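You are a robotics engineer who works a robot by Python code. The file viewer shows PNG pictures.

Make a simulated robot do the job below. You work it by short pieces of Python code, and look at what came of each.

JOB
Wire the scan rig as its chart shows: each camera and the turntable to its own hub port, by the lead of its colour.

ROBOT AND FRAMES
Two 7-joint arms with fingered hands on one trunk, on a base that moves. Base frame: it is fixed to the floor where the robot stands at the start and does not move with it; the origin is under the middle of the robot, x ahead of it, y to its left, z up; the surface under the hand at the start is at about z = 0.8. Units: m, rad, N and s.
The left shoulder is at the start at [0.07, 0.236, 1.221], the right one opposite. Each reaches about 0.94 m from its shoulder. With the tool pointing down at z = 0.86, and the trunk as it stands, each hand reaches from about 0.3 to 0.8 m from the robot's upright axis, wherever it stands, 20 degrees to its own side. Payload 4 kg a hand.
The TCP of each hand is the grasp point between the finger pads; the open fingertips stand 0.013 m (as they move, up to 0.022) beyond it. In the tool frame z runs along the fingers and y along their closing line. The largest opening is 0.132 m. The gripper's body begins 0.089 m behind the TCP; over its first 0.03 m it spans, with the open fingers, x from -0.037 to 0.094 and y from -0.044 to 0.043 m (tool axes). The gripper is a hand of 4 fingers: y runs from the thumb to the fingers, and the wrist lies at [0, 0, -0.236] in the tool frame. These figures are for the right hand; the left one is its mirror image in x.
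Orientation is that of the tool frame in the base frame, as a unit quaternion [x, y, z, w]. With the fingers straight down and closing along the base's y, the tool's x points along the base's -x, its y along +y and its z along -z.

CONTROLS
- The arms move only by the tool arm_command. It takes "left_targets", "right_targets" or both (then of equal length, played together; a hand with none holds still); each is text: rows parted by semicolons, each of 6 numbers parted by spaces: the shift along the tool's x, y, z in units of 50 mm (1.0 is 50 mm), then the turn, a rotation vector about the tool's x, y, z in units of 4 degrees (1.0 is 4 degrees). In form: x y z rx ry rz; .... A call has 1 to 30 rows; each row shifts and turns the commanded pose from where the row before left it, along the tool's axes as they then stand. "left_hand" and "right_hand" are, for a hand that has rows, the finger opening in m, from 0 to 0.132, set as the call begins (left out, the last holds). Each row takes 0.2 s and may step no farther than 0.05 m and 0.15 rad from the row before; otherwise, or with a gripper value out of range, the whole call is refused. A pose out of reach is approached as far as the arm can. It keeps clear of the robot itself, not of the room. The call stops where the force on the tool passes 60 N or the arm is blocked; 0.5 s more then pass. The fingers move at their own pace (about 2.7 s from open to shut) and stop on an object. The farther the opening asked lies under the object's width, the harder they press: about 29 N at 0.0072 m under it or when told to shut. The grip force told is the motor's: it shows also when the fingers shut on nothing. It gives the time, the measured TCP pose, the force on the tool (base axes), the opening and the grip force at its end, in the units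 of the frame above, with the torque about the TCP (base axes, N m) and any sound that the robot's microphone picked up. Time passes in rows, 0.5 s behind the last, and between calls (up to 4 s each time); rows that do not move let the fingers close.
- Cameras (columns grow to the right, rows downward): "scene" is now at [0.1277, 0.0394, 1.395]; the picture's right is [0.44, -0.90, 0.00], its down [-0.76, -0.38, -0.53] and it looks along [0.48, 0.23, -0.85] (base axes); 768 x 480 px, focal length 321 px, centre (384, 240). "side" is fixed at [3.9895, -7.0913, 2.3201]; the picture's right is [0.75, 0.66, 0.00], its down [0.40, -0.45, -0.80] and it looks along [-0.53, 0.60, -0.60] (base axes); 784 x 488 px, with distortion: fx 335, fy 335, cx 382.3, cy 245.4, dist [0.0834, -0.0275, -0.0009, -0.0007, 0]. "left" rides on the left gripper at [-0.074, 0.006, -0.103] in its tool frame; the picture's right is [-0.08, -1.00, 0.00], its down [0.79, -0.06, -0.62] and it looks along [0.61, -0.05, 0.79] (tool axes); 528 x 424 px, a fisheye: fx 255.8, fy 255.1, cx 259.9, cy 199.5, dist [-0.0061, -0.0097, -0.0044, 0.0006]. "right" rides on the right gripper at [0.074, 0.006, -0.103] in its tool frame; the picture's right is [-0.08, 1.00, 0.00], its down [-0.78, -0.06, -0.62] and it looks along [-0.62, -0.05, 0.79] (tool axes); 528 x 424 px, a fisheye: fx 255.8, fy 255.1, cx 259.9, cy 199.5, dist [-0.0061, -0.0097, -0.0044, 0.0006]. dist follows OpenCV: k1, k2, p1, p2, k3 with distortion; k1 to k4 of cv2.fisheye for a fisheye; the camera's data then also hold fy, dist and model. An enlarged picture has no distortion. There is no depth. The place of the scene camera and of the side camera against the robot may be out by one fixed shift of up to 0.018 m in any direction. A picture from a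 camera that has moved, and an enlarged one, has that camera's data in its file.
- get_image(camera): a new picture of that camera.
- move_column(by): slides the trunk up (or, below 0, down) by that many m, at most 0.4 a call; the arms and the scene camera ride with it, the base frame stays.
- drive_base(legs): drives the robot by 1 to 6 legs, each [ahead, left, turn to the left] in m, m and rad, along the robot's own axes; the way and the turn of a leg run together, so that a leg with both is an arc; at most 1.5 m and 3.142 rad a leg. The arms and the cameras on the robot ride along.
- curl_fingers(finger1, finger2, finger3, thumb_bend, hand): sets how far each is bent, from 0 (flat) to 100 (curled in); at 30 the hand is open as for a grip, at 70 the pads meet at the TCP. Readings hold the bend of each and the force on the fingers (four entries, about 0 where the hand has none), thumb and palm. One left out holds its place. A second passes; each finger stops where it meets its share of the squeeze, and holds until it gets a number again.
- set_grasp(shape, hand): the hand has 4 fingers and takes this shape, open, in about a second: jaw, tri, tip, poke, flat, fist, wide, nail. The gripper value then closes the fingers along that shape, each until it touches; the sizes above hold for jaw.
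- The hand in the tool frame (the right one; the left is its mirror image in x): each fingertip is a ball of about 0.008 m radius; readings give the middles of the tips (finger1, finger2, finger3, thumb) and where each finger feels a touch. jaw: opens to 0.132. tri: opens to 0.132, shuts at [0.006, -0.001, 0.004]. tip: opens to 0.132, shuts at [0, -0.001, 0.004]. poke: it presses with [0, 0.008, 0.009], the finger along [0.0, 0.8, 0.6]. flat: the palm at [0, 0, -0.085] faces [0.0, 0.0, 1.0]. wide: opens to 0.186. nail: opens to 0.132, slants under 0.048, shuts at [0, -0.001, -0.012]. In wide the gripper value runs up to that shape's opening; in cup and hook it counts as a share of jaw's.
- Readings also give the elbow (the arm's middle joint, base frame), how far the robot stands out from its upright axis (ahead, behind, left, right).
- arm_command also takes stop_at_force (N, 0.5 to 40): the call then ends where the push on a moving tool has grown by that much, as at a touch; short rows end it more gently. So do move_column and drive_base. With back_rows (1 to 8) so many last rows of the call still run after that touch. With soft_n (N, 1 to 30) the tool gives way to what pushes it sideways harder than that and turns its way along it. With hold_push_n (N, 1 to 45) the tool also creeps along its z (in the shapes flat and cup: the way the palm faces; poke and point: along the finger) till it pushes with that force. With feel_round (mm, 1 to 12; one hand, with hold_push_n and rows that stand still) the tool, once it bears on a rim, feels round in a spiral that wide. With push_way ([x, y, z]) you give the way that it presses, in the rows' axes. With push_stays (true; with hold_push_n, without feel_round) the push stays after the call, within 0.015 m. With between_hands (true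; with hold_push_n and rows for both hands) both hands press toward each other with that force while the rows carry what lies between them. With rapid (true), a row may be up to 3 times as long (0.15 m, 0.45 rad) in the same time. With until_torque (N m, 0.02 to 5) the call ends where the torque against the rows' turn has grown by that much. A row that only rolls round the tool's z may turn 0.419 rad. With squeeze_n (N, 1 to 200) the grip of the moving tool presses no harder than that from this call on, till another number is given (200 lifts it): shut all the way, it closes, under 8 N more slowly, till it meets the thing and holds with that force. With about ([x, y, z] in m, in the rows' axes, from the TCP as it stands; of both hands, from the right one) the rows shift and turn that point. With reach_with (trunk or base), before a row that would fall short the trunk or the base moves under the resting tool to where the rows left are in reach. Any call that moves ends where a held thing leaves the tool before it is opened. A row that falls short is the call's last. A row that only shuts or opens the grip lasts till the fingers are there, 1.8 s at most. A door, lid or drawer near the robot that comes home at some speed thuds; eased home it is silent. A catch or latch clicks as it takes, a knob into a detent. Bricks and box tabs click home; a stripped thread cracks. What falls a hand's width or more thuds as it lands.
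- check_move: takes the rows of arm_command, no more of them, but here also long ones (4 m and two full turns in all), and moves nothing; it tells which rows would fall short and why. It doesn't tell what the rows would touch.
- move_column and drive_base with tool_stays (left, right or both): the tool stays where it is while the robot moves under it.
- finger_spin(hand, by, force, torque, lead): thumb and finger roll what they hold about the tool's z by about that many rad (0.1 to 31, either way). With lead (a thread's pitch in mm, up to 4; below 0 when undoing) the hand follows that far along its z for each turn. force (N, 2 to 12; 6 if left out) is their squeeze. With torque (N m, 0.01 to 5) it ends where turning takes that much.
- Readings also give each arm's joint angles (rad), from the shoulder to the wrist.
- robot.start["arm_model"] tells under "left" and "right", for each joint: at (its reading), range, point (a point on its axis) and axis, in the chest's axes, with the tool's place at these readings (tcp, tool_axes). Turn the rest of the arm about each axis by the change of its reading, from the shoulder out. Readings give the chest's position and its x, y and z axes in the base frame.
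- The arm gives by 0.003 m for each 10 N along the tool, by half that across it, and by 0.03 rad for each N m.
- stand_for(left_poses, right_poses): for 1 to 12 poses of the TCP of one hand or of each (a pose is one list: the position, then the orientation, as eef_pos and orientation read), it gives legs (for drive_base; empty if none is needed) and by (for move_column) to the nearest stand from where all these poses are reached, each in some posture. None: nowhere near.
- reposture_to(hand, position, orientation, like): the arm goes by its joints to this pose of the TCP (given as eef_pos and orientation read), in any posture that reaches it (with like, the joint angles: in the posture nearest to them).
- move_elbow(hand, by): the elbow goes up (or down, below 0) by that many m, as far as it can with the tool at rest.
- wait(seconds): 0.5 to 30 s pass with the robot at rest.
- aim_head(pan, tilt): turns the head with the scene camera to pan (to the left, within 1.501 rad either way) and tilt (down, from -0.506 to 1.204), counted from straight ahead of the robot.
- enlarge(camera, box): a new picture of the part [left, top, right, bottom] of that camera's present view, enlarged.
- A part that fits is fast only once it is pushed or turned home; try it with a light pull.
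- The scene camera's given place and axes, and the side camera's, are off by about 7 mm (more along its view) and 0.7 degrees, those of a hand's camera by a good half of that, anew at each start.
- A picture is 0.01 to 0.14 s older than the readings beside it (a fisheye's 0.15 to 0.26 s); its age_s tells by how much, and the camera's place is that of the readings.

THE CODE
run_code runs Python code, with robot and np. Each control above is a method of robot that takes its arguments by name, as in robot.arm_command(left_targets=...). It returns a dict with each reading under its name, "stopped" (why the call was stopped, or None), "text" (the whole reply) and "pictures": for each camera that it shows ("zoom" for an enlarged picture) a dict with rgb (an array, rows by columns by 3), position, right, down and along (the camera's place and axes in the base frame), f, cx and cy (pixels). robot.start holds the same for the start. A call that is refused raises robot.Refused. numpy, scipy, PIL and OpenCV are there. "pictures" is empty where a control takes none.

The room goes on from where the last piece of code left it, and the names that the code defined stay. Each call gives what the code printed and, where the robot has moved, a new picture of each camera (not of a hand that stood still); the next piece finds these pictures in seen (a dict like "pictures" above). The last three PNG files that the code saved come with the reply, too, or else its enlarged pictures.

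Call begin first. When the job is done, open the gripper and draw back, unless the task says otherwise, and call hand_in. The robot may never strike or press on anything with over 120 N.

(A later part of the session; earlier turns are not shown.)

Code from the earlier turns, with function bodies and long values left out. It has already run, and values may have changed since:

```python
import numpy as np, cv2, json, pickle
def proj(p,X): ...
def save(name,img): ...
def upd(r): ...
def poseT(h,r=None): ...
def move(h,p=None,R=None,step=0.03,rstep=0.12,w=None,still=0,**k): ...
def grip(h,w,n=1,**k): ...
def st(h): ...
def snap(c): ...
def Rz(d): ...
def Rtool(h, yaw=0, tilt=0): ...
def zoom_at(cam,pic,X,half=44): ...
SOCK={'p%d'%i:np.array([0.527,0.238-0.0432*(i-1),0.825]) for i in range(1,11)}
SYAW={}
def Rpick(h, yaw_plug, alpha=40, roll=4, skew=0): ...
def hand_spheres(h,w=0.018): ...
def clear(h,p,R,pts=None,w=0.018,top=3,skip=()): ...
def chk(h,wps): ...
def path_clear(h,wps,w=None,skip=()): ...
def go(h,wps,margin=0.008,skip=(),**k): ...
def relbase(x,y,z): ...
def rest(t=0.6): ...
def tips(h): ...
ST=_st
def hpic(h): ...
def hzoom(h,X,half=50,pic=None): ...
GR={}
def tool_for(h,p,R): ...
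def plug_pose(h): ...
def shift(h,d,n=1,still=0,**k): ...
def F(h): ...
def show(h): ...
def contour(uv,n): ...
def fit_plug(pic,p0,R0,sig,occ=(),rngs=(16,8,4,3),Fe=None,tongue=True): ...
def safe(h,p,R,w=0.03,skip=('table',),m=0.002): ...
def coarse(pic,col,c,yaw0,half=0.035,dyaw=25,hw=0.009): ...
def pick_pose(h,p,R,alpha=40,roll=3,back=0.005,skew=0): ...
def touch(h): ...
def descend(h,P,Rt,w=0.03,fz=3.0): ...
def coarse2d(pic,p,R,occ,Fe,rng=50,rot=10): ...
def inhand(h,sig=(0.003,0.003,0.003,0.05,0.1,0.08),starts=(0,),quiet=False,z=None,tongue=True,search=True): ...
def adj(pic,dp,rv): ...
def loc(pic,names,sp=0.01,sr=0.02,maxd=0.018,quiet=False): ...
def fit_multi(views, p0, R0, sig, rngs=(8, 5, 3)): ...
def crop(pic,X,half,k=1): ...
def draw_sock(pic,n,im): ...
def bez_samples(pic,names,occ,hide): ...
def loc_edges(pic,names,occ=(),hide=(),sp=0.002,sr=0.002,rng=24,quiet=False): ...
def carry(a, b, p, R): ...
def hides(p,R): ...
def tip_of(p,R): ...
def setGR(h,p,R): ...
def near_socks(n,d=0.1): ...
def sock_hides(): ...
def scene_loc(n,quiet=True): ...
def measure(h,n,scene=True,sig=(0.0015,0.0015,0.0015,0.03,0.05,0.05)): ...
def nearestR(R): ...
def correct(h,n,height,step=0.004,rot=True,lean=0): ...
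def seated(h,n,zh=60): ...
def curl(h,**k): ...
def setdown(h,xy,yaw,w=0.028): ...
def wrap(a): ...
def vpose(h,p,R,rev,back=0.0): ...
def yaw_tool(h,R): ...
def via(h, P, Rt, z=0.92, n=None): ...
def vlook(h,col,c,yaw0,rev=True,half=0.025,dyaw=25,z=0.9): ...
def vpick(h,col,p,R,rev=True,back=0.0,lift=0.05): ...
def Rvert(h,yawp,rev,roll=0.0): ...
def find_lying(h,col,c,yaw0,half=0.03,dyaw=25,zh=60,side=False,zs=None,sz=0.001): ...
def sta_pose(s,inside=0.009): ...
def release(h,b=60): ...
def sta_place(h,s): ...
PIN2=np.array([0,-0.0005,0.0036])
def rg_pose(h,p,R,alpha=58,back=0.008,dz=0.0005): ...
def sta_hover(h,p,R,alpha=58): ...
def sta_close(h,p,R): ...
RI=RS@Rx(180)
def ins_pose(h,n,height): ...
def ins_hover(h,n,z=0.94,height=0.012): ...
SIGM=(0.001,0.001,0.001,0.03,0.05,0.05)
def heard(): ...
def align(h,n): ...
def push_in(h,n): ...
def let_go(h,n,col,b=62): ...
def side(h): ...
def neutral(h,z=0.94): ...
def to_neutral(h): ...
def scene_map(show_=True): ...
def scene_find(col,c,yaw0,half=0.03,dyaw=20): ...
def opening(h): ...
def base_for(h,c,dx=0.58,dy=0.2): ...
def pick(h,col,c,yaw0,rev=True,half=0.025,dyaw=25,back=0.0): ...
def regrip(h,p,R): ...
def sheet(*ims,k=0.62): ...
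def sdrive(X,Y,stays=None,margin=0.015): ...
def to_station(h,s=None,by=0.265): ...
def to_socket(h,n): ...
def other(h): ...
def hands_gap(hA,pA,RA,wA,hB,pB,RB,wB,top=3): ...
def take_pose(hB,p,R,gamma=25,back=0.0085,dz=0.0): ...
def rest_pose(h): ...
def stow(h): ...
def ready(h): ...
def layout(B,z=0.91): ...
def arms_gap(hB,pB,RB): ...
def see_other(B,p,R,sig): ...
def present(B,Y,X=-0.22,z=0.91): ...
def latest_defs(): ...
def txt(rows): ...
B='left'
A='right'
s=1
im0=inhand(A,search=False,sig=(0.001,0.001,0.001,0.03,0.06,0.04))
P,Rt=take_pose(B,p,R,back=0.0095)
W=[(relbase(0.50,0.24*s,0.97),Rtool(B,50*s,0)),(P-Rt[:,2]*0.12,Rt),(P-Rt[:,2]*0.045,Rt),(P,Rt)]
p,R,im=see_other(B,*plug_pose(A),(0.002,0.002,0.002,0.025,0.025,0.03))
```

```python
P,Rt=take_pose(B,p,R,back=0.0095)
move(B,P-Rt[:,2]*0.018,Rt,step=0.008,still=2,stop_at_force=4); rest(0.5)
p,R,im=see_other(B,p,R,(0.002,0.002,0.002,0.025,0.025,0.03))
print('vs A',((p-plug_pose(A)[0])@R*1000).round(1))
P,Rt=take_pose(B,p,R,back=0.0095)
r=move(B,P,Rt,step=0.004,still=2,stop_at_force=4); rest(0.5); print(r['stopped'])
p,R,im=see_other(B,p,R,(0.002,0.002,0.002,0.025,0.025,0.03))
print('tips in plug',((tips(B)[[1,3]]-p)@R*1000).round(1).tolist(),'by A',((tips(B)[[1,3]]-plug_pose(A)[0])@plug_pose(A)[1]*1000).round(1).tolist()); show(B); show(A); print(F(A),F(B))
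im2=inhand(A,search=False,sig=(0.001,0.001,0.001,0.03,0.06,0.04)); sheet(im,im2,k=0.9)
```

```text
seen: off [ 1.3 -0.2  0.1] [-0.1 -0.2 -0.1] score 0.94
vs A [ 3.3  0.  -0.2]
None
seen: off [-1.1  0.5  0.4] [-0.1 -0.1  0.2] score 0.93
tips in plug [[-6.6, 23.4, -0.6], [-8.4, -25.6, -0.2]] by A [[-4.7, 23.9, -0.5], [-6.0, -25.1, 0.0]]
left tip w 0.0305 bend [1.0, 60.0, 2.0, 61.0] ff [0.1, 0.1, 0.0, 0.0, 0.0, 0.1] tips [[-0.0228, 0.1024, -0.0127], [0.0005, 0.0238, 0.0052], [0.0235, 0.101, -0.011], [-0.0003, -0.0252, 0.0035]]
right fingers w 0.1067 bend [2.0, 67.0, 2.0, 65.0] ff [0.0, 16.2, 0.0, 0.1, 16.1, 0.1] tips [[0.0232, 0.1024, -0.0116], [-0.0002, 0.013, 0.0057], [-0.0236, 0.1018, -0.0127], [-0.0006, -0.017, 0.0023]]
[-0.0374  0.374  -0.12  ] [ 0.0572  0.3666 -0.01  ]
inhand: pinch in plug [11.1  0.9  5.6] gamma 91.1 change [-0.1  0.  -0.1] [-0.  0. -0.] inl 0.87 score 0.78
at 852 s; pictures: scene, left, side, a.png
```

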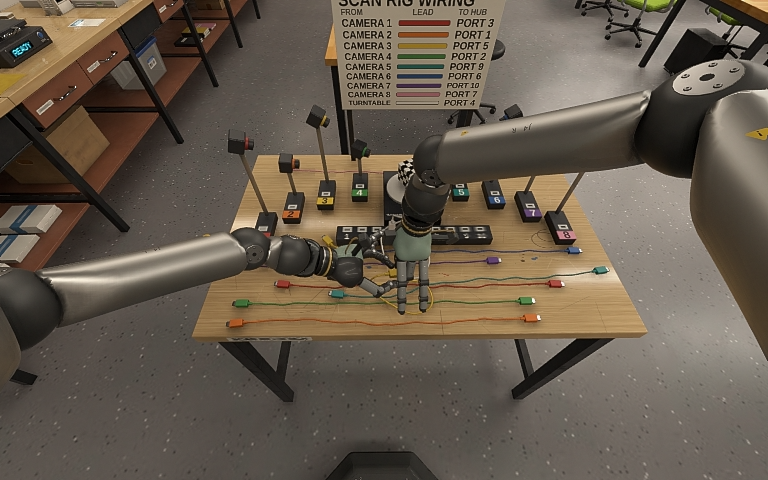

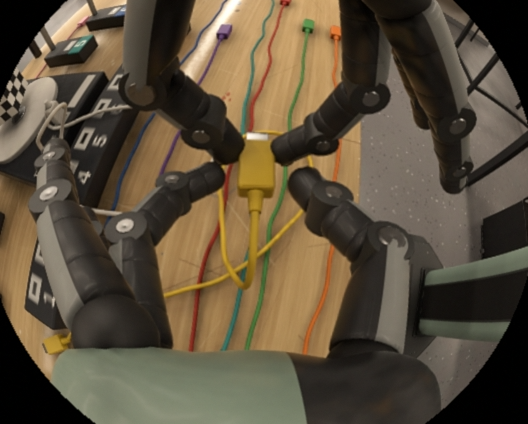

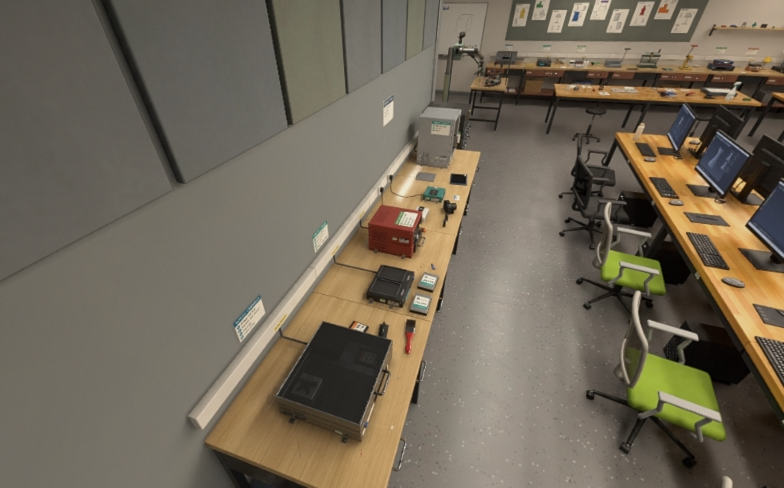

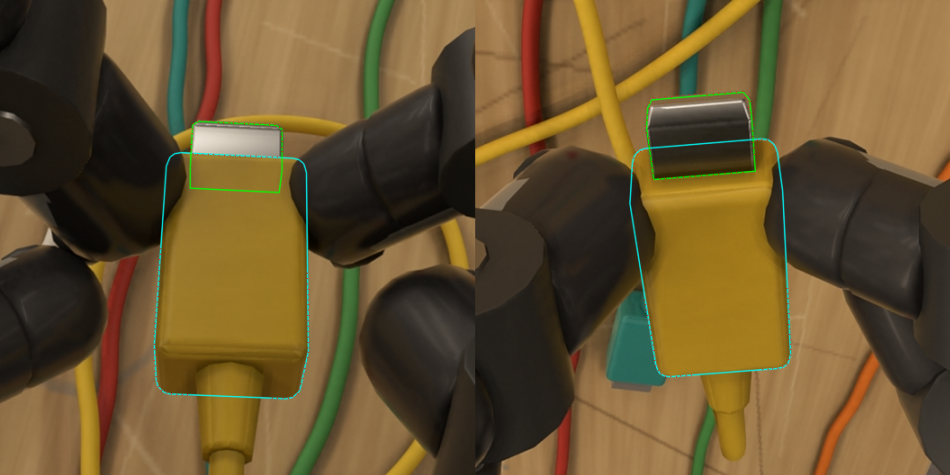

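```python
P,Rt=take_pose(B,p,R,back=0.0095)
move(B,P,Rt,step=0.004,still=2); 
print('tips in plug',((tips(B)[[1,3]]-p)@R*1000).round(1).tolist())
grip(B,0.0,8,squeeze_n=5); show(B); show(A); print(F(A).round(1),F(B).round(1),touch(B),touch(A))
grip(B,0.0,4,squeeze_n=12); show(B); show(A); print(F(A).round(1),F(B).round(1),touch(B),touch(A))
p,R,im=see_other(B,p,R,(0.002,0.002,0.002,0.025,0.025,0.03)); print('tips in plug',((tips(B)[[1,3]]-p)@R*1000).round(1).tolist())
im2=inhand(A,search=False,sig=(0.001,0.001,0.001,0.03,0.06,0.04)); sheet(im,im2,k=0.9)
```

```text
tips in plug [[-7.4, 23.0, -0.9], [-9.9, -26.0, -0.1]]
left tip w 0.0172 bend [23.0, 63.0, 13.0, 65.0] ff [0.0, 0.0, 0.0, 0.1, 3.9, 0.0] tips [[-0.0237, 0.0823, 0.0016], [-0.0008, 0.0189, 0.0062], [0.0233, 0.09, -0.0028], [0.0002, -0.0169, 0.0033]]
right fingers w 0.1081 bend [0.0, 67.0, 0.0, 65.0] ff [0.0, 14.8, 0.0, 0.0, 24.0, 0.0] tips [[0.0227, 0.1025, -0.0127], [-0.0002, 0.013, 0.0057], [-0.0229, 0.1039, -0.014], [0.0003, -0.0162, 0.0027]]
[-0.5 -0.6  2.1] [ 0.6  0.6 -2.2] ['left_touch: [-, [-0.0048, 0.0181, 0.0149], -, [0.0003, -0.0088, 0.003]]'] ['right_touch: [-, [-0.0003, 0.0079, 0.0052], -, [-0.001, -0.011, 0.0058]]']
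left tip w 0.0157 bend [27.0, 64.0, 18.0, 66.0] ff [0.0, 0.0, 0.0, 0.0, 9.3, 0.1] tips [[-0.0232, 0.0778, 0.0042], [-0.0007, 0.0175, 0.0057], [0.0226, 0.0846, 0.0017], [0.0002, -0.0151, 0.0029]]
right fingers w 0.1076 bend [0.0, 67.0, 0.0, 65.0] ff [0.0, 16.1, 0.0, 0.0, 34.2, 0.0] tips [[0.0227, 0.1025, -0.0127], [0.0007, 0.013, 0.0058], [-0.0229, 0.1039, -0.014], [0.0003, -0.0162, 0.0027]]
[-0.7 -0.8  3.5] [ 0.6  0.9 -0.9] ['left_touch: [-, [-0.0036, 0.0162, 0.0133], -, [-0.0016, -0.0079, 0.0035]]'] ['right_touch: [-, [0.0004, 0.0074, 0.0054], -, [-0.0021, -0.012, 0.0077]]']
seen: off [0.2 0.6 1.3] [ 4.4 -1.3 -5.8] score 0.90
tips in plug [[-8.2, 16.3, -3.8], [-8.5, -16.3, -1.2]]
inhand: pinch in plug [10.7  1.5  5.2] gamma 91.9 change [0.4 0.5 0.2] [ 1.6 -1.  -5.1] inl 0.63 score 0.55
at 861 s; pictures: scene, left, side, a.png
```

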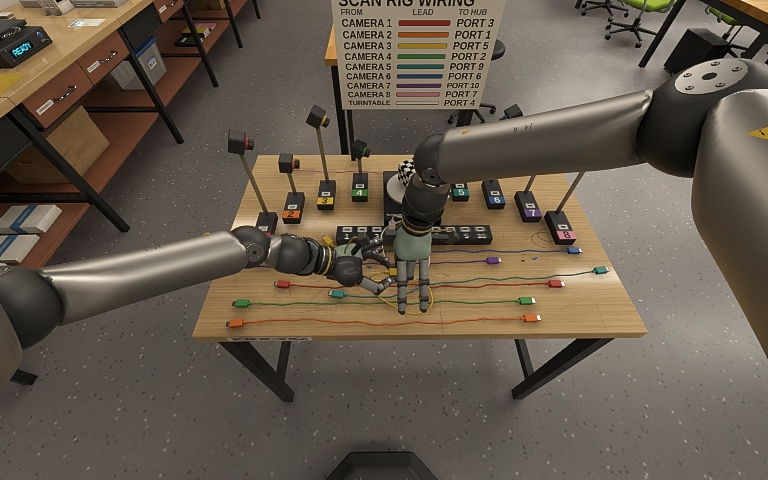

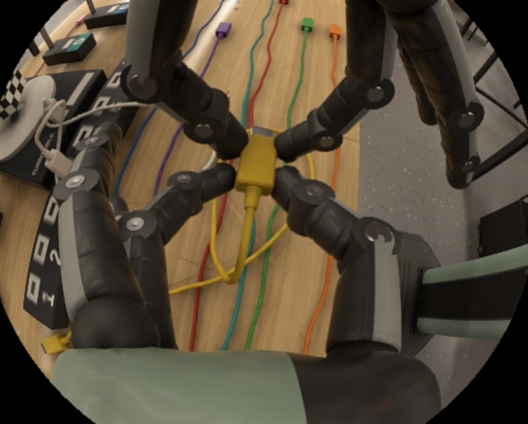

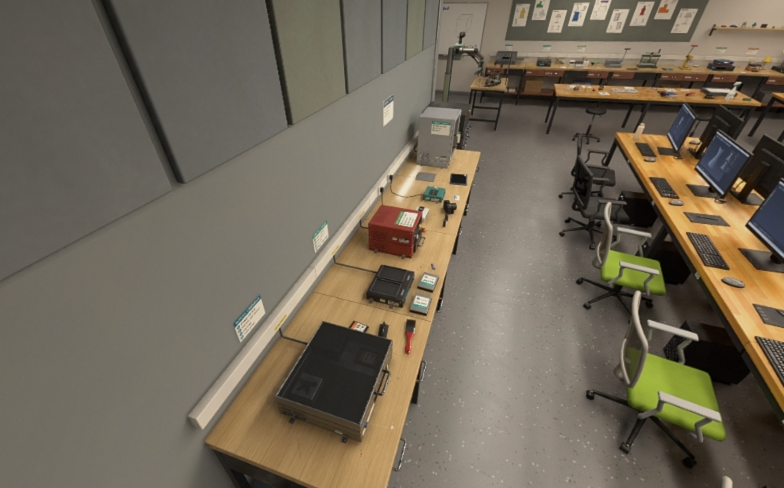

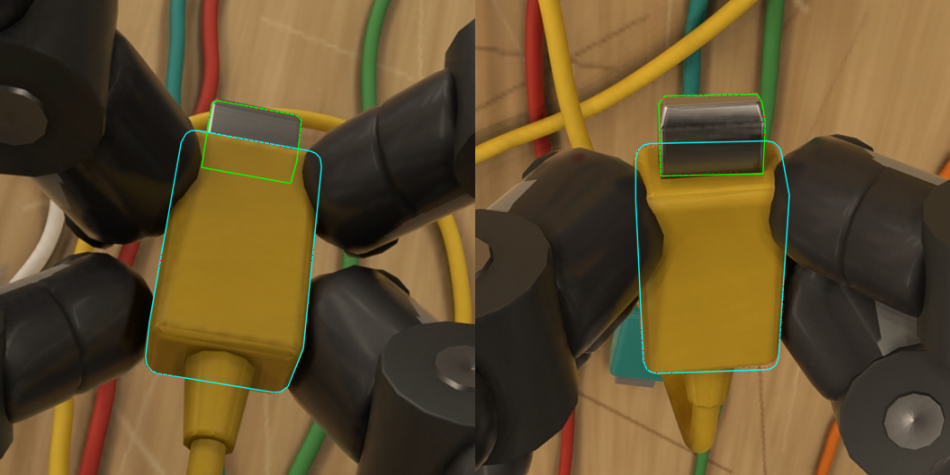

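```python
grip(B,0.028,5,squeeze_n=5); show(B); show(A); print(F(A).round(1),F(B).round(1),touch(B),touch(A))
p,R,im=see_other(B,p,R,(0.002,0.002,0.002,0.04,0.04,0.06))
P,Rt=take_pose(B,p,R,back=0.0125,dz=0.0005)
move(B,P,Rt,step=0.004,still=3); rest(0.5)
p,R,im=see_other(B,p,R,(0.002,0.002,0.002,0.04,0.04,0.06))
print('tips in plug',((tips(B)[[1,3]]-p)@R*1000).round(1).tolist(), 'A tips',((tips(A)[[1,3]]-p)@R*1000).round(1).tolist())
im2=inhand(A,search=False,sig=(0.001,0.001,0.001,0.03,0.06,0.04)); sheet(im,im2,k=0.9)
```

```text
left tip w 0.0298 bend [1.0, 62.0, 2.0, 61.0] ff [0.0, 0.0, 0.0, 0.0, 0.1, 0.1] tips [[-0.0229, 0.1017, -0.0121], [0.0, 0.0212, 0.0044], [0.0236, 0.102, -0.0116], [0.0001, -0.0227, 0.0031]]
right fingers w 0.1093 bend [0.0, 68.0, 0.0, 66.0] ff [0.0, 13.5, 0.0, 0.0, 13.6, 0.1] tips [[0.0227, 0.1025, -0.0127], [-0.0001, 0.0117, 0.0045], [-0.0229, 0.1039, -0.014], [0.0006, -0.0181, 0.0037]]
[-0.3 -0.2  0.9] [ 0.3  0.4 -0.9] [] ['right_touch: [-, [-0.0002, 0.0071, 0.0047], -, [0.0006, -0.0115, 0.0044]]']
seen: off [-0.6 -0.8 -1.7] [-3.9  0.4  4.7] score 0.94
seen: off [ 0.2  0.4 -0.3] [-0.2  0.3  0.1] score 0.95
tips in plug [[-10.2, 22.0, 0.9], [-13.3, -23.0, 0.3]] A tips [[8.2, -11.9, 7.6], [8.7, 18.0, 7.4]]
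inhand: pinch in plug [11.1  0.2  5.9] gamma 92.2 change [-0.3  0.3 -0.7] [-1.  -0.1  4.4] inl 0.85 score 0.77
at 865 s; pictures: scene, left, side, a.png
```

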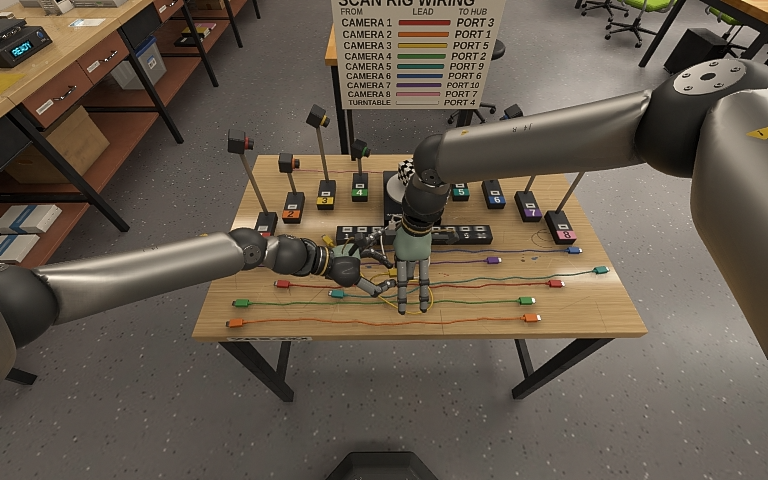

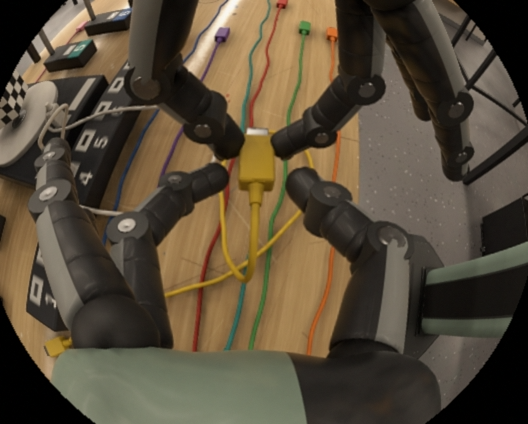

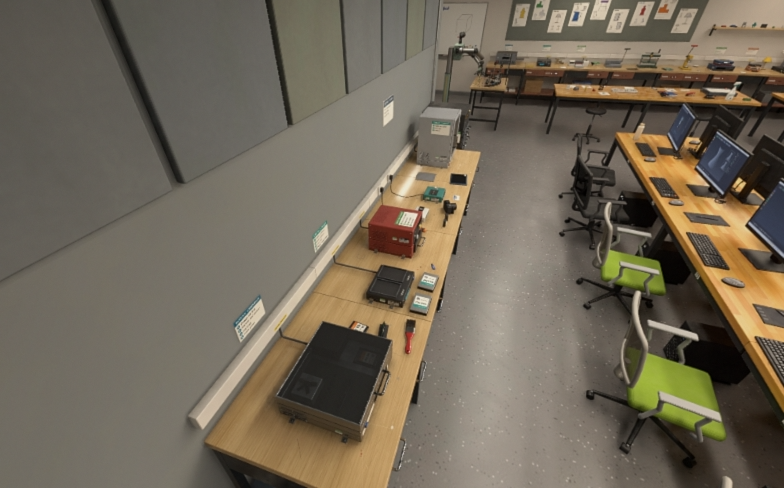

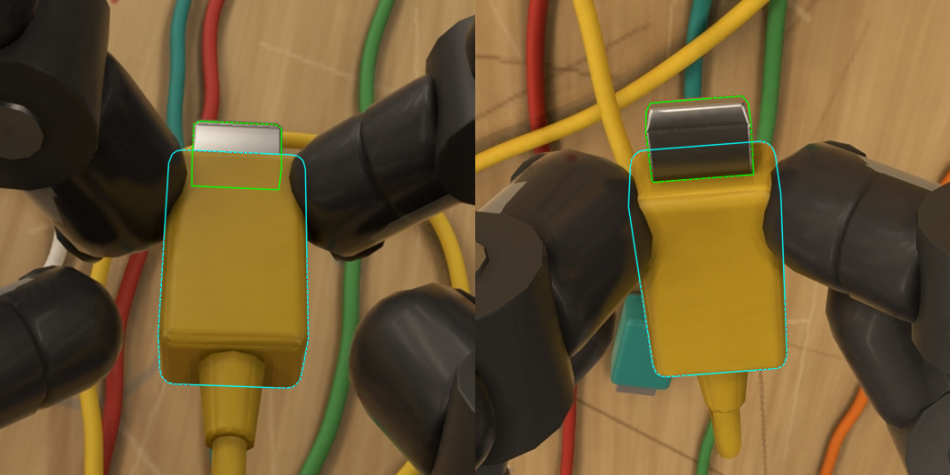

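```python
def take_pose(hB,p,R,gamma=25,back=0.0105,dz=0.0,skew=2.0):
    Rt=R@Rpick(hB,0,90-gamma,0.5,skew); return p+R@[-back,0,dz]-Rt@PIN2,Rt
TC=np.array([[0,0.0160,0.0057],[0,-0.0170,0.003]])
for sk in(-1,2,4):
    P,Rt=take_pose(B,p,R,skew=sk); print(sk,((TC@Rt.T+P-p)@R*1000).round(1).tolist())
P,Rt=take_pose(B,p,R,back=0.0118,skew=3)
move(B,P,Rt,step=0.004,still=3); rest(0.5)
p,R,im=see_other(B,p,R,(0.002,0.002,0.002,0.04,0.04,0.06))
print('tips in plug',((tips(B)[[1,3]]-p)@R*1000).round(1).tolist())
grip(B,0.0,8,squeeze_n=5); show(B); show(A); print(F(A).round(1),F(B).round(1),touch(B),touch(A))
p,R,im=see_other(B,p,R,(0.002,0.002,0.002,0.025,0.025,0.05)); print('tips in plug',((tips(B)[[1,3]]-p)@R*1000).round(1).tolist())
save('a',im)
```

```text
-1 [[-8.3, 16.5, -0.7], [-11.3, -16.5, 0.1]]
2 [[-9.2, 16.6, -0.7], [-10.5, -16.5, 0.1]]
4 [[-9.8, 16.6, -0.7], [-9.9, -16.5, 0.1]]
seen: off [ 0.7  1.2 -0. ] [-0.1  0.   0.3] score 0.94
tips in plug [[-10.8, 23.1, 0.0], [-10.8, -22.0, 0.1]]
left tip w 0.0176 bend [21.0, 66.0, 21.0, 65.0] ff [0.0, 3.6, 0.0, 0.0, 3.6, 0.1] tips [[-0.0228, 0.0828, 0.0009], [0.0004, 0.0143, 0.0047], [0.023, 0.0833, 0.0003], [-0.0005, -0.0175, 0.0027]]
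right fingers w 0.1094 bend [0.0, 68.0, 0.0, 66.0] ff [0.0, 13.7, 0.0, 0.1, 13.6, 0.0] tips [[0.0227, 0.1025, -0.0127], [-0.0001, 0.0117, 0.0045], [-0.0229, 0.1039, -0.014], [0.0006, -0.0181, 0.0037]]
[-0.   0.1  0. ] [-0.2 -0.2 -0.2] ['left_touch: [-, [0.0, 0.008, 0.0042], -, [0.0002, -0.0092, 0.0023]]'] ['right_touch: [-, [-0.0006, 0.0071, 0.0049], -, [-0.0007, -0.0113, 0.0041]]']
seen: off [ 0.2  0.1 -0.1] [0.3 0.1 0.1] score 0.85
tips in plug [[-11.4, 14.9, -0.6], [-11.3, -16.9, 1.0]]
at 869 s; pictures: scene, left, side, a.png
```

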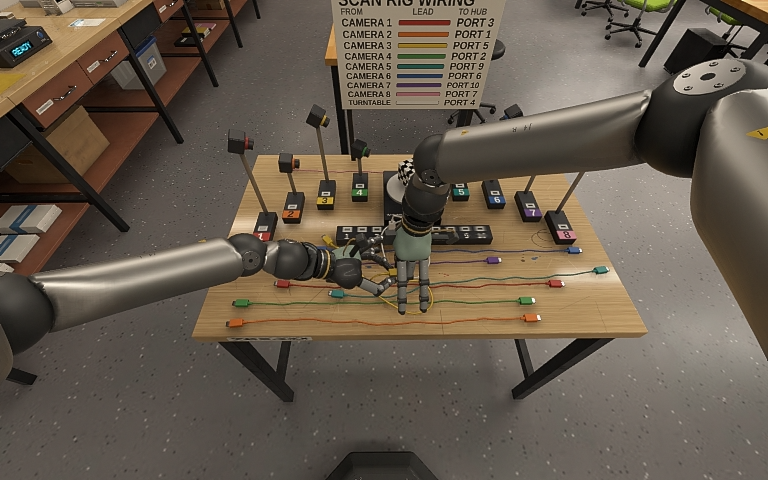

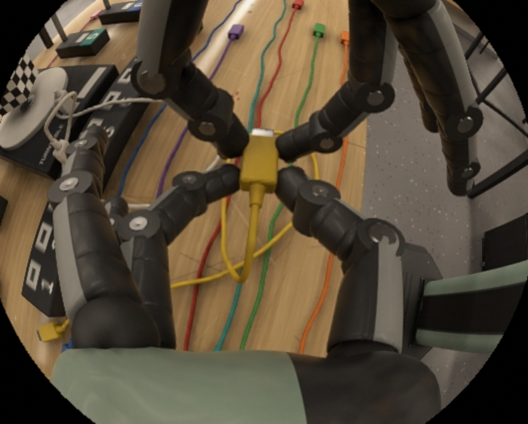

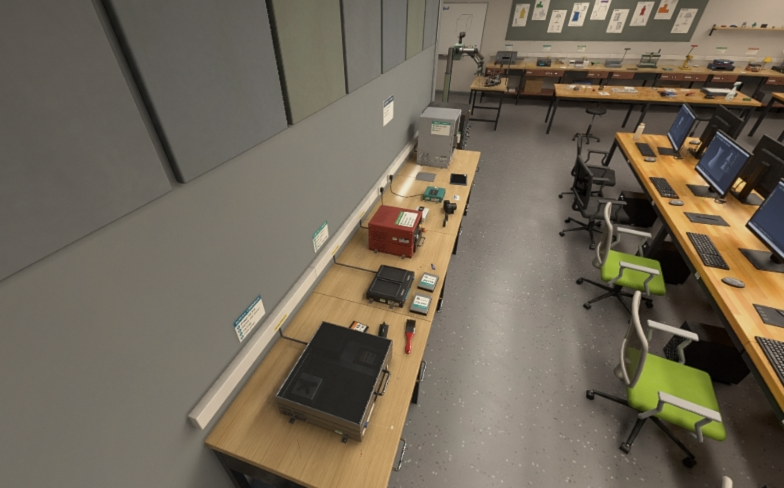

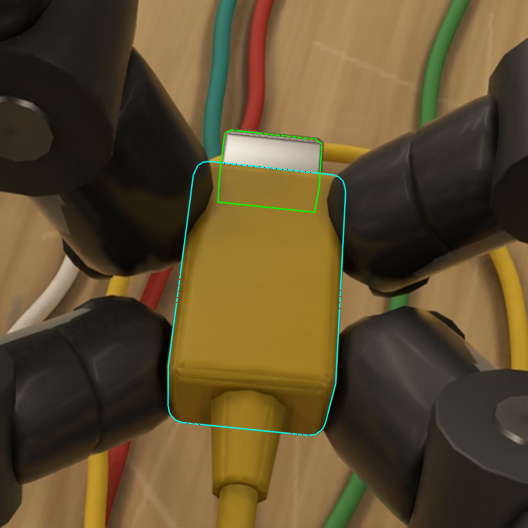

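```python
grip(B,0.0,4,squeeze_n=14); show(B); print(F(A).round(1),F(B).round(1),touch(B))
release(A,60); show(A); print(F(A).round(1),F(B).round(1))
pa,Ra=poseT(A); r=shift(A,-Ra[:,2]*0.025+R[:,0]*0.02,5,1,stop_at_force=4); print(r['stopped'])
setGR(B,p,R); im=inhand(B,sig=(0.002,0.002,0.001,0.04,0.05,0.08),search=False)
grip(B,0.0,4,squeeze_n=24); show(B); print(touch(B))
im=inhand(B,sig=(0.002,0.002,0.001,0.04,0.05,0.08),search=False); save('a',im)
```

```text
left tip w 0.0156 bend [25.0, 67.0, 25.0, 65.0] ff [0.1, 11.4, 0.0, 0.0, 11.6, 0.0] tips [[-0.0228, 0.0791, 0.0029], [0.0003, 0.0139, 0.0032], [0.0229, 0.0789, 0.0023], [-0.0001, -0.016, 0.0032]]
[0.2 0.2 0.2] [ 0.2 -0.5  0.3] ['left_touch: [-, [-0.0008, 0.0086, 0.0045], -, [0.0007, -0.0099, 0.0028]]']
right fingers w 0.1169 bend [1.0, 64.0, 0.0, 61.0] ff [0.1, 0.0, 0.1, 0.0, 0.0, 0.1] tips [[0.0227, 0.1025, -0.0127], [0.0001, 0.0188, 0.0049], [-0.0229, 0.1039, -0.014], [0.0, -0.0261, 0.0041]]
[-0.2  0.1  0.1] [-0.  -0.1  0. ]
None
inhand: pinch in plug [-9.7 -0.1 -1. ] gamma 25.2 change [-0.4 -0.1  0.6] [-0.4 -0.2  0. ] inl 0.94 score 0.87
left tip w 0.0158 bend [26.0, 67.0, 26.0, 65.0] ff [0.0, 21.9, 0.0, 0.0, 21.8, 0.0] tips [[-0.0234, 0.0777, 0.0041], [0.0003, 0.0139, 0.0032], [0.0227, 0.078, 0.0036], [-0.0004, -0.0146, 0.0017]]
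['left_touch: [-, [0.0001, 0.009, 0.0046], -, [0.0006, -0.0094, 0.0029]]']
inhand: pinch in plug [-9.  -0.7 -1.4] gamma 25.7 change [-0.7  0.5  0.4] [-0.5 -0.5 -1.2] inl 0.92 score 0.86
at 875 s; pictures: scene, right, side, a.png
```

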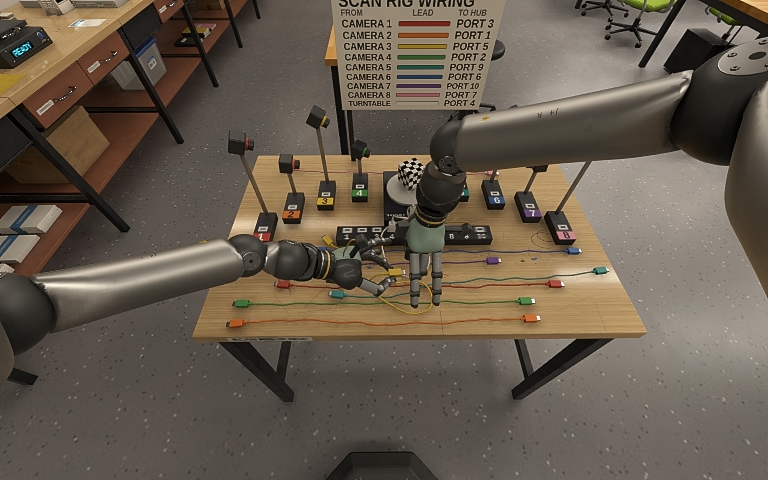

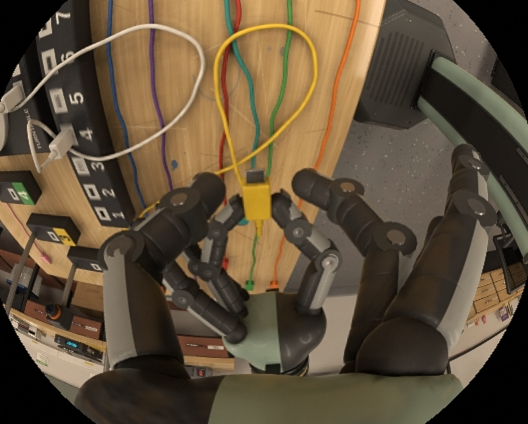

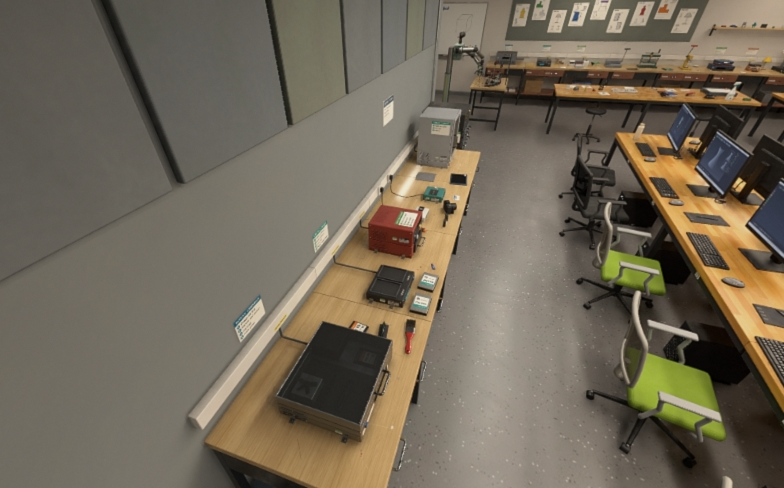

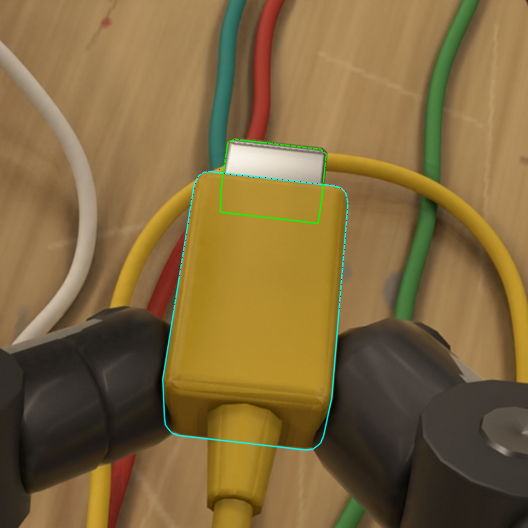

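```python
def part(A,B):
    pa,Ra=poseT(A); s=side(A)
    go(A,[(pa+[0,0.05*s,0.03],Ra)]); stow(A)
def flat_spares(h):
    for i in range(3):
        if max(ST['r'][h+'_bend'][0],ST['r'][h+'_bend'][2])>4: curl(h,finger1=0,finger3=0)
def to_socket(h,n,dx=0.69,dy=0.235):
    go(h,[(relbase(0.56,0.16*side(h),0.96),Rtool(h,0,25))])
    X,Y=base_for(h,SOCK[n],dx,dy); sdrive(X,Y); ins_hover(h,n,0.95)
part(A,B); flat_spares(B); show(B)
im=inhand(B,sig=(0.001,0.001,0.001,0.04,0.05,0.05),search=False)
to_socket(B,'p5'); st(B); im=measure(B,'p5',False,SIGM); save('a',im)
```

```text
left fingers w 0.1073 bend [0.0, 67.0, 0.0, 65.0] ff [0.1, 22.2, 0.0, 0.1, 22.2, 0.0] tips [[-0.0222, 0.1041, -0.0123], [0.0003, 0.0139, 0.0032], [0.0228, 0.1039, -0.0134], [-0.0004, -0.0146, 0.0017]]
inhand: pinch in plug [-8.7 -0.7 -1.8] gamma 25.4 change [-0.3 -0.   0.4] [-0.3  0.3 -0.1] inl 0.89 score 0.85
clear at seat [(-0.004, 'boot_p4', 'thumb'), (-0.0008, 'plug_p4', 'thumb'), (0.0133, 'hub', 'thumb')]
left p [0.5217 0.0543 0.8771] z [ 0.4265 -0.0761 -0.9013] y [-0.0237 -0.9971  0.0729] w 0.1069 gf 22.6 F [-2.1 -2.   3. ] q [1.508, 0.593, -2.154, 1.367, -0.586, -0.199, 0.78] elb [0.21 0.23 1.32]
loc: cam shift [-0.4  1.4  0.4] [0.06 0.01 0.04] inl 0.86 n 87
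tip err [-2.3  1.2 11.6] turn err [-0.2  1.6  0.3] refit [-1.1  0.1  0.8] [0.81]
at 892 s; pictures: scene, right, left, side, a.png
```

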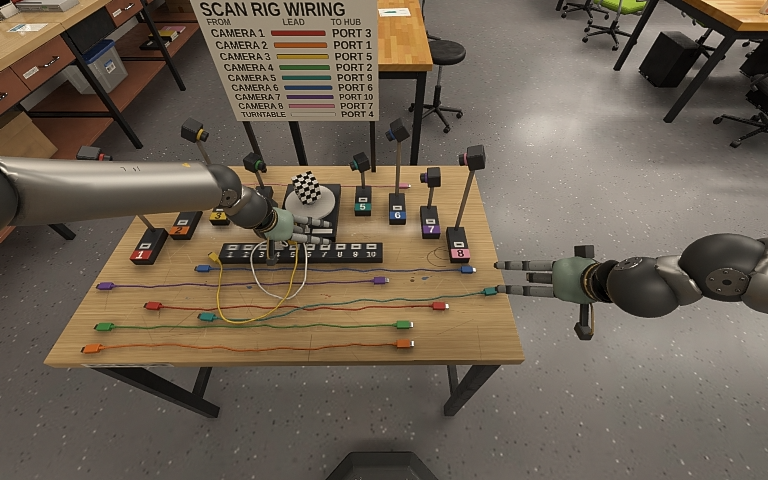

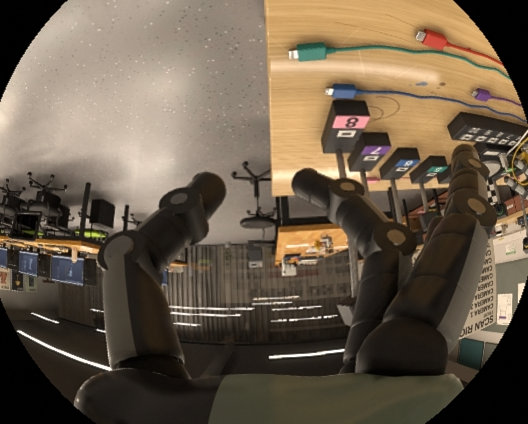

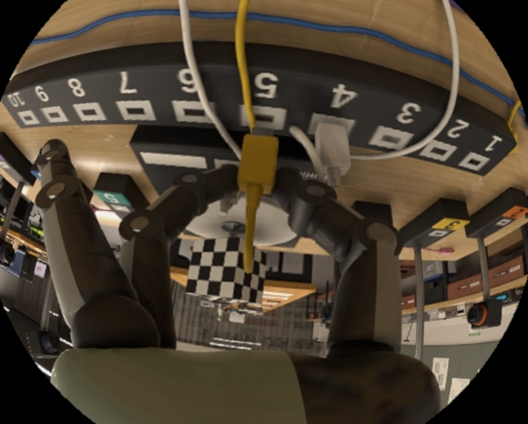

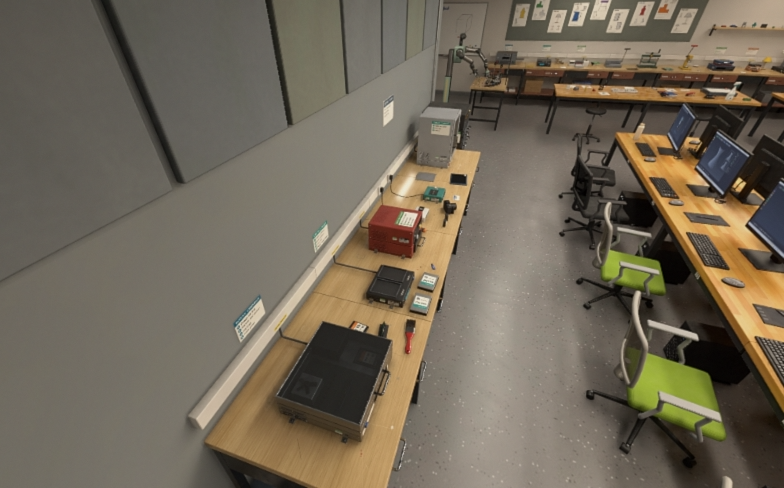

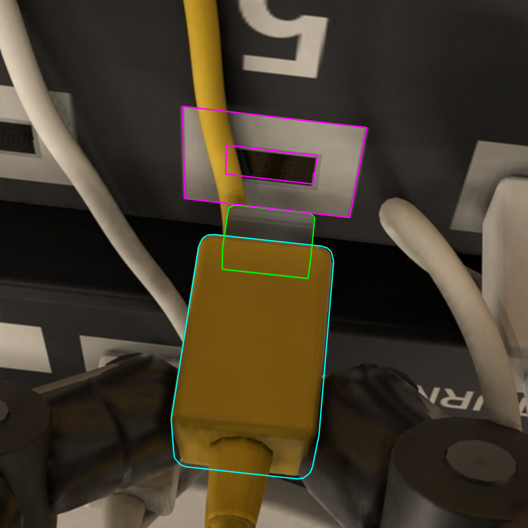

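```python
show(B); print(touch(B),F(B)); print(clear(B,*poseT(B),w=0.014,top=5))
sc=snap('scene'); z=zoom_at('scene',sc,[0.53,0.05,0.85],(64,40)); save('a',z['rgb'])
z=hzoom(B,SOCK['p5']+[0.02,0.01,0.04],110); save('b',z['rgb'])
```

```text
left fingers w 0.1069 bend [0.0, 67.0, 0.0, 65.0] ff [0.1, 23.0, 0.0, 0.0, 23.0, 0.0] tips [[-0.0222, 0.1041, -0.0123], [0.0003, 0.0139, 0.0032], [0.0228, 0.1039, -0.0134], [-0.0004, -0.0146, 0.0017]]
['left_touch: [-, [0.0008, 0.0092, 0.0038], -, [0.0006, -0.0085, 0.0028]]'] [-2.0682 -1.9922  3.02  ]
[(0.0069, 'boot_p4', 'thumb'), (0.0121, 'plug_p4', 'thumb'), (0.0329, 'hub', 'thumb'), (0.0444, 'plug_tt', 'finger'), (0.0445, 'boot_tt', 'finger')]
at 892 s; pictures: a.png, b.png
```

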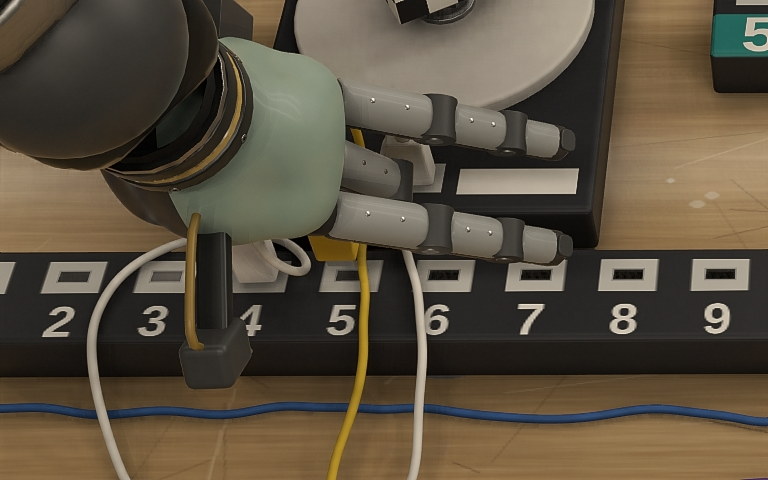

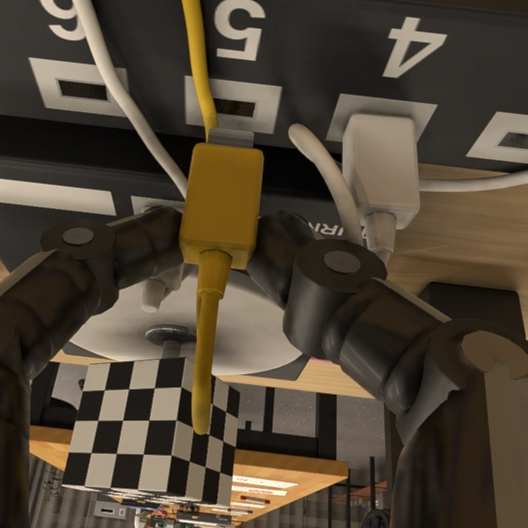

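```python
for i in range(5):
    shift(B,[0,0,0.003],1,3); print(F(B).round(1),end=' ')
print()
n='p5'; G0=GR[B]
PL=SOCK[n]+[0,0,0.0148]; RP=Rz(SYAW.get(n,0))@RI
for gam in(15,25,35,45):
  for sk in(-6,-3,0,3):
    P,Rt=take_pose(B,PL,RP,gam,0.0118,0,sk); print(gam,sk,clear(B,P,Rt,w=0.013,top=4))
pic=hpic(B); im=pic['rgb'].copy(); z=hzoom(B,SOCK['p5']+[0.02,0.01,0.055],110); im=z['rgb'].copy()
N,PP,rr=hand_spheres(B,opening(B)); pt,Rt=poseT(B)
for nn,c,r_ in zip(N,PP@Rt.T+pt,rr):
    if nn in('thumb','finger'):
        u=proj(z,c)[0]; cv2.circle(im,(int(u[0]),int(u[1])),int(z['f']*r_/((c-z['position'])@z['along'])),(0,255,255),1)
save('a',im)
```

```text
[-0.7 -0.9  1.5] [-0.3 -0.3  0.7] [ 0.3  0.1 -0.4] [-0.2  0.  -0.1] [-0.1 -0.1 -0.2] 
15 -6 [(0.0039, 'boot_p4', 'thumb'), (0.0061, 'plug_p4', 'thumb'), (0.0146, 'hub', 'spare'), (0.033, 'ttbase', 'spare')]
15 -3 [(0.002, 'boot_p4', 'thumb'), (0.0051, 'plug_p4', 'thumb'), (0.016, 'hub', 'finger'), (0.0376, 'ttbase', 'spare')]
15 0 [(0.0001, 'boot_p4', 'thumb'), (0.0042, 'plug_p4', 'thumb'), (0.0162, 'hub', 'thumb'), (0.0377, 'ttbase', 'thumb')]
15 3 [(-0.0018, 'boot_p4', 'thumb'), (0.0033, 'plug_p4', 'thumb'), (0.0154, 'hub', 'thumb'), (0.0373, 'ttbase', 'thumb')]
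25 -6 [(0.0042, 'boot_p4', 'thumb'), (0.0058, 'plug_p4', 'thumb'), (0.0101, 'hub', 'spare'), (0.0375, 'ttbase', 'spare')]
25 -3 [(0.0025, 'boot_p4', 'thumb'), (0.0048, 'plug_p4', 'thumb'), (0.0154, 'hub', 'spare'), (0.0381, 'ttbase', 'thumb')]
25 0 [(0.0009, 'boot_p4', 'thumb'), (0.0039, 'plug_p4', 'thumb'), (0.0162, 'hub', 'thumb'), (0.0376, 'ttbase', 'thumb')]
25 3 [(-0.0005, 'boot_p4', 'thumb'), (0.0027, 'plug_p4', 'thumb'), (0.0155, 'hub', 'thumb'), (0.0372, 'ttbase', 'thumb')]
35 -6 [(0.0051, 'boot_p4', 'thumb'), (0.0053, 'plug_p4', 'thumb'), (0.0055, 'hub', 'spare'), (0.0355, 'table', 'spare')]
35 -3 [(0.0039, 'boot_p4', 'thumb'), (0.0044, 'plug_p4', 'thumb'), (0.0107, 'hub', 'spare'), (0.038, 'ttbase', 'thumb')]
35 0 [(0.0028, 'boot_p4', 'thumb'), (0.0034, 'plug_p4', 'thumb'), (0.016, 'hub', 'spare'), (0.0376, 'ttbase', 'thumb')]
35 3 [(0.0019, 'boot_p4', 'thumb'), (0.0021, 'plug_p4', 'thumb'), (0.0155, 'hub', 'thumb'), (0.0372, 'ttbase', 'thumb')]
45 -6 [(0.0009, 'hub', 'spare'), (0.0047, 'plug_p4', 'thumb'), (0.0066, 'boot_p4', 'thumb'), (0.0309, 'table', 'spare')]
45 -3 [(0.0039, 'plug_p4', 'thumb'), (0.0059, 'boot_p4', 'thumb'), (0.0061, 'hub', 'spare'), (0.0361, 'table', 'spare')]
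45 0 [(0.0029, 'plug_p4', 'thumb'), (0.0053, 'boot_p4', 'thumb'), (0.0114, 'hub', 'spare'), (0.0376, 'ttbase', 'thumb')]
45 3 [(0.0018, 'plug_p4', 'thumb'), (0.0047, 'boot_p4', 'thumb'), (0.0155, 'hub', 'thumb'), (0.0372, 'ttbase', 'thumb')]
at 896 s; pictures: scene, left, side, a.png
```

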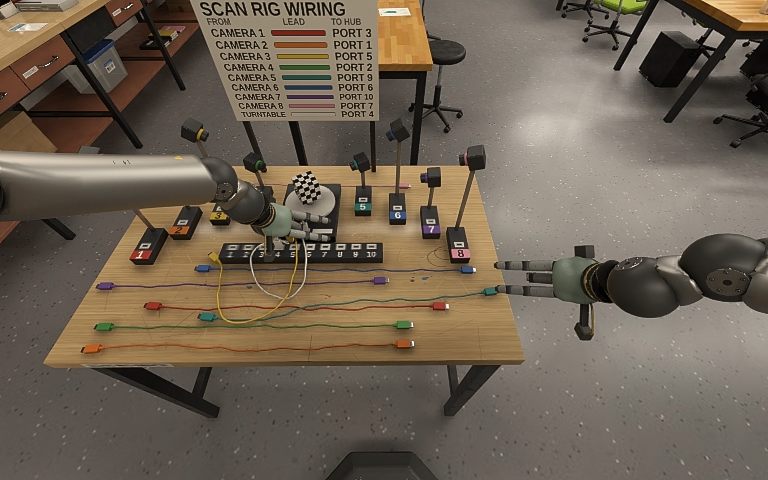

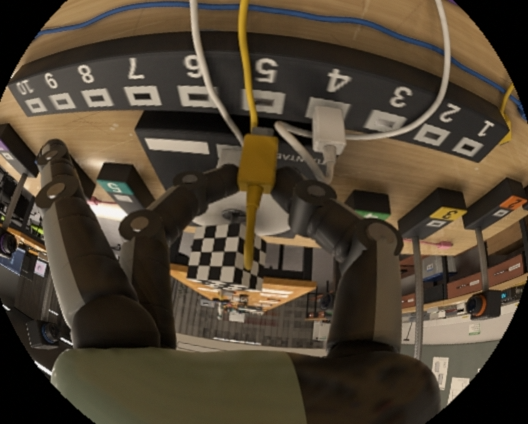

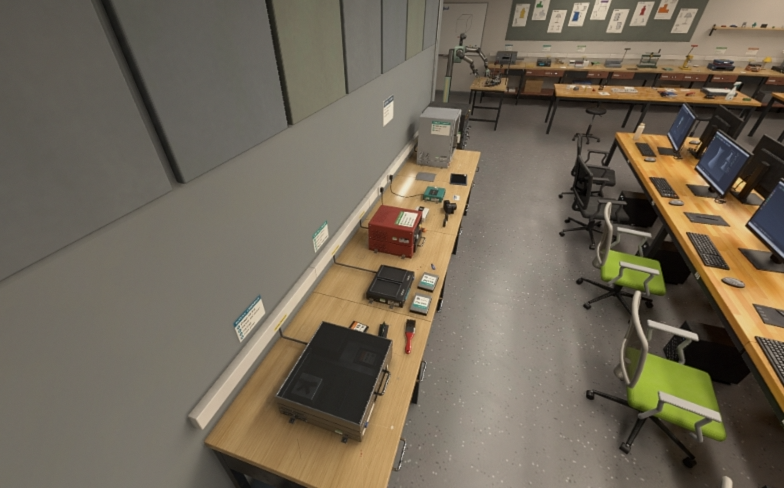

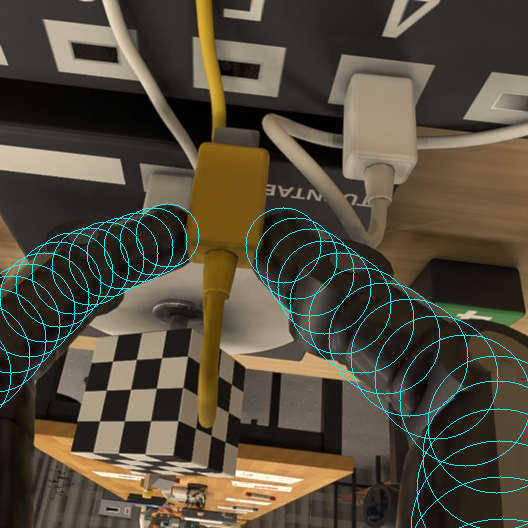

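```python
h=B
def tipat(h,n,d,step=0.006,**k):
    P,Rt=ins_pose(h,n,0.0); r=move(h,P+np.array(d,float),Rt,step=step,rstep=0.05,still=2,**k)
    print('at',((tip_of(*plug_pose(h))-SOCK[n])*1000).round(1),'F',F(h).round(1),r['stopped']); return r
tipat(h,n,[0,0,0.05]); tipat(h,n,[-0.005,-0.025,0.05]); tipat(h,n,[-0.02,-0.025,0.012],stop_at_force=3); tipat(h,n,[-0.02,0,0.008],stop_at_force=3); rest(1)
save('a',hzoom(B,SOCK['p5']+[0.0,0.01,0.025],110)['rgb'])
```

```text
at [ 0.   0.9 50.4] F [-0.6  0.1 -0.1] None
at [ -6.3 -23.6  49.6] F [ 0.3 -0.3 -0.3] None
at [-20.3 -25.3  12.1] F [ 0.  -0.2  0.4] None
at [-18.5  -0.7   6.9] F [-0.7 -0.1  0.1] None
at 904 s; pictures: scene, left, side, a.png
```

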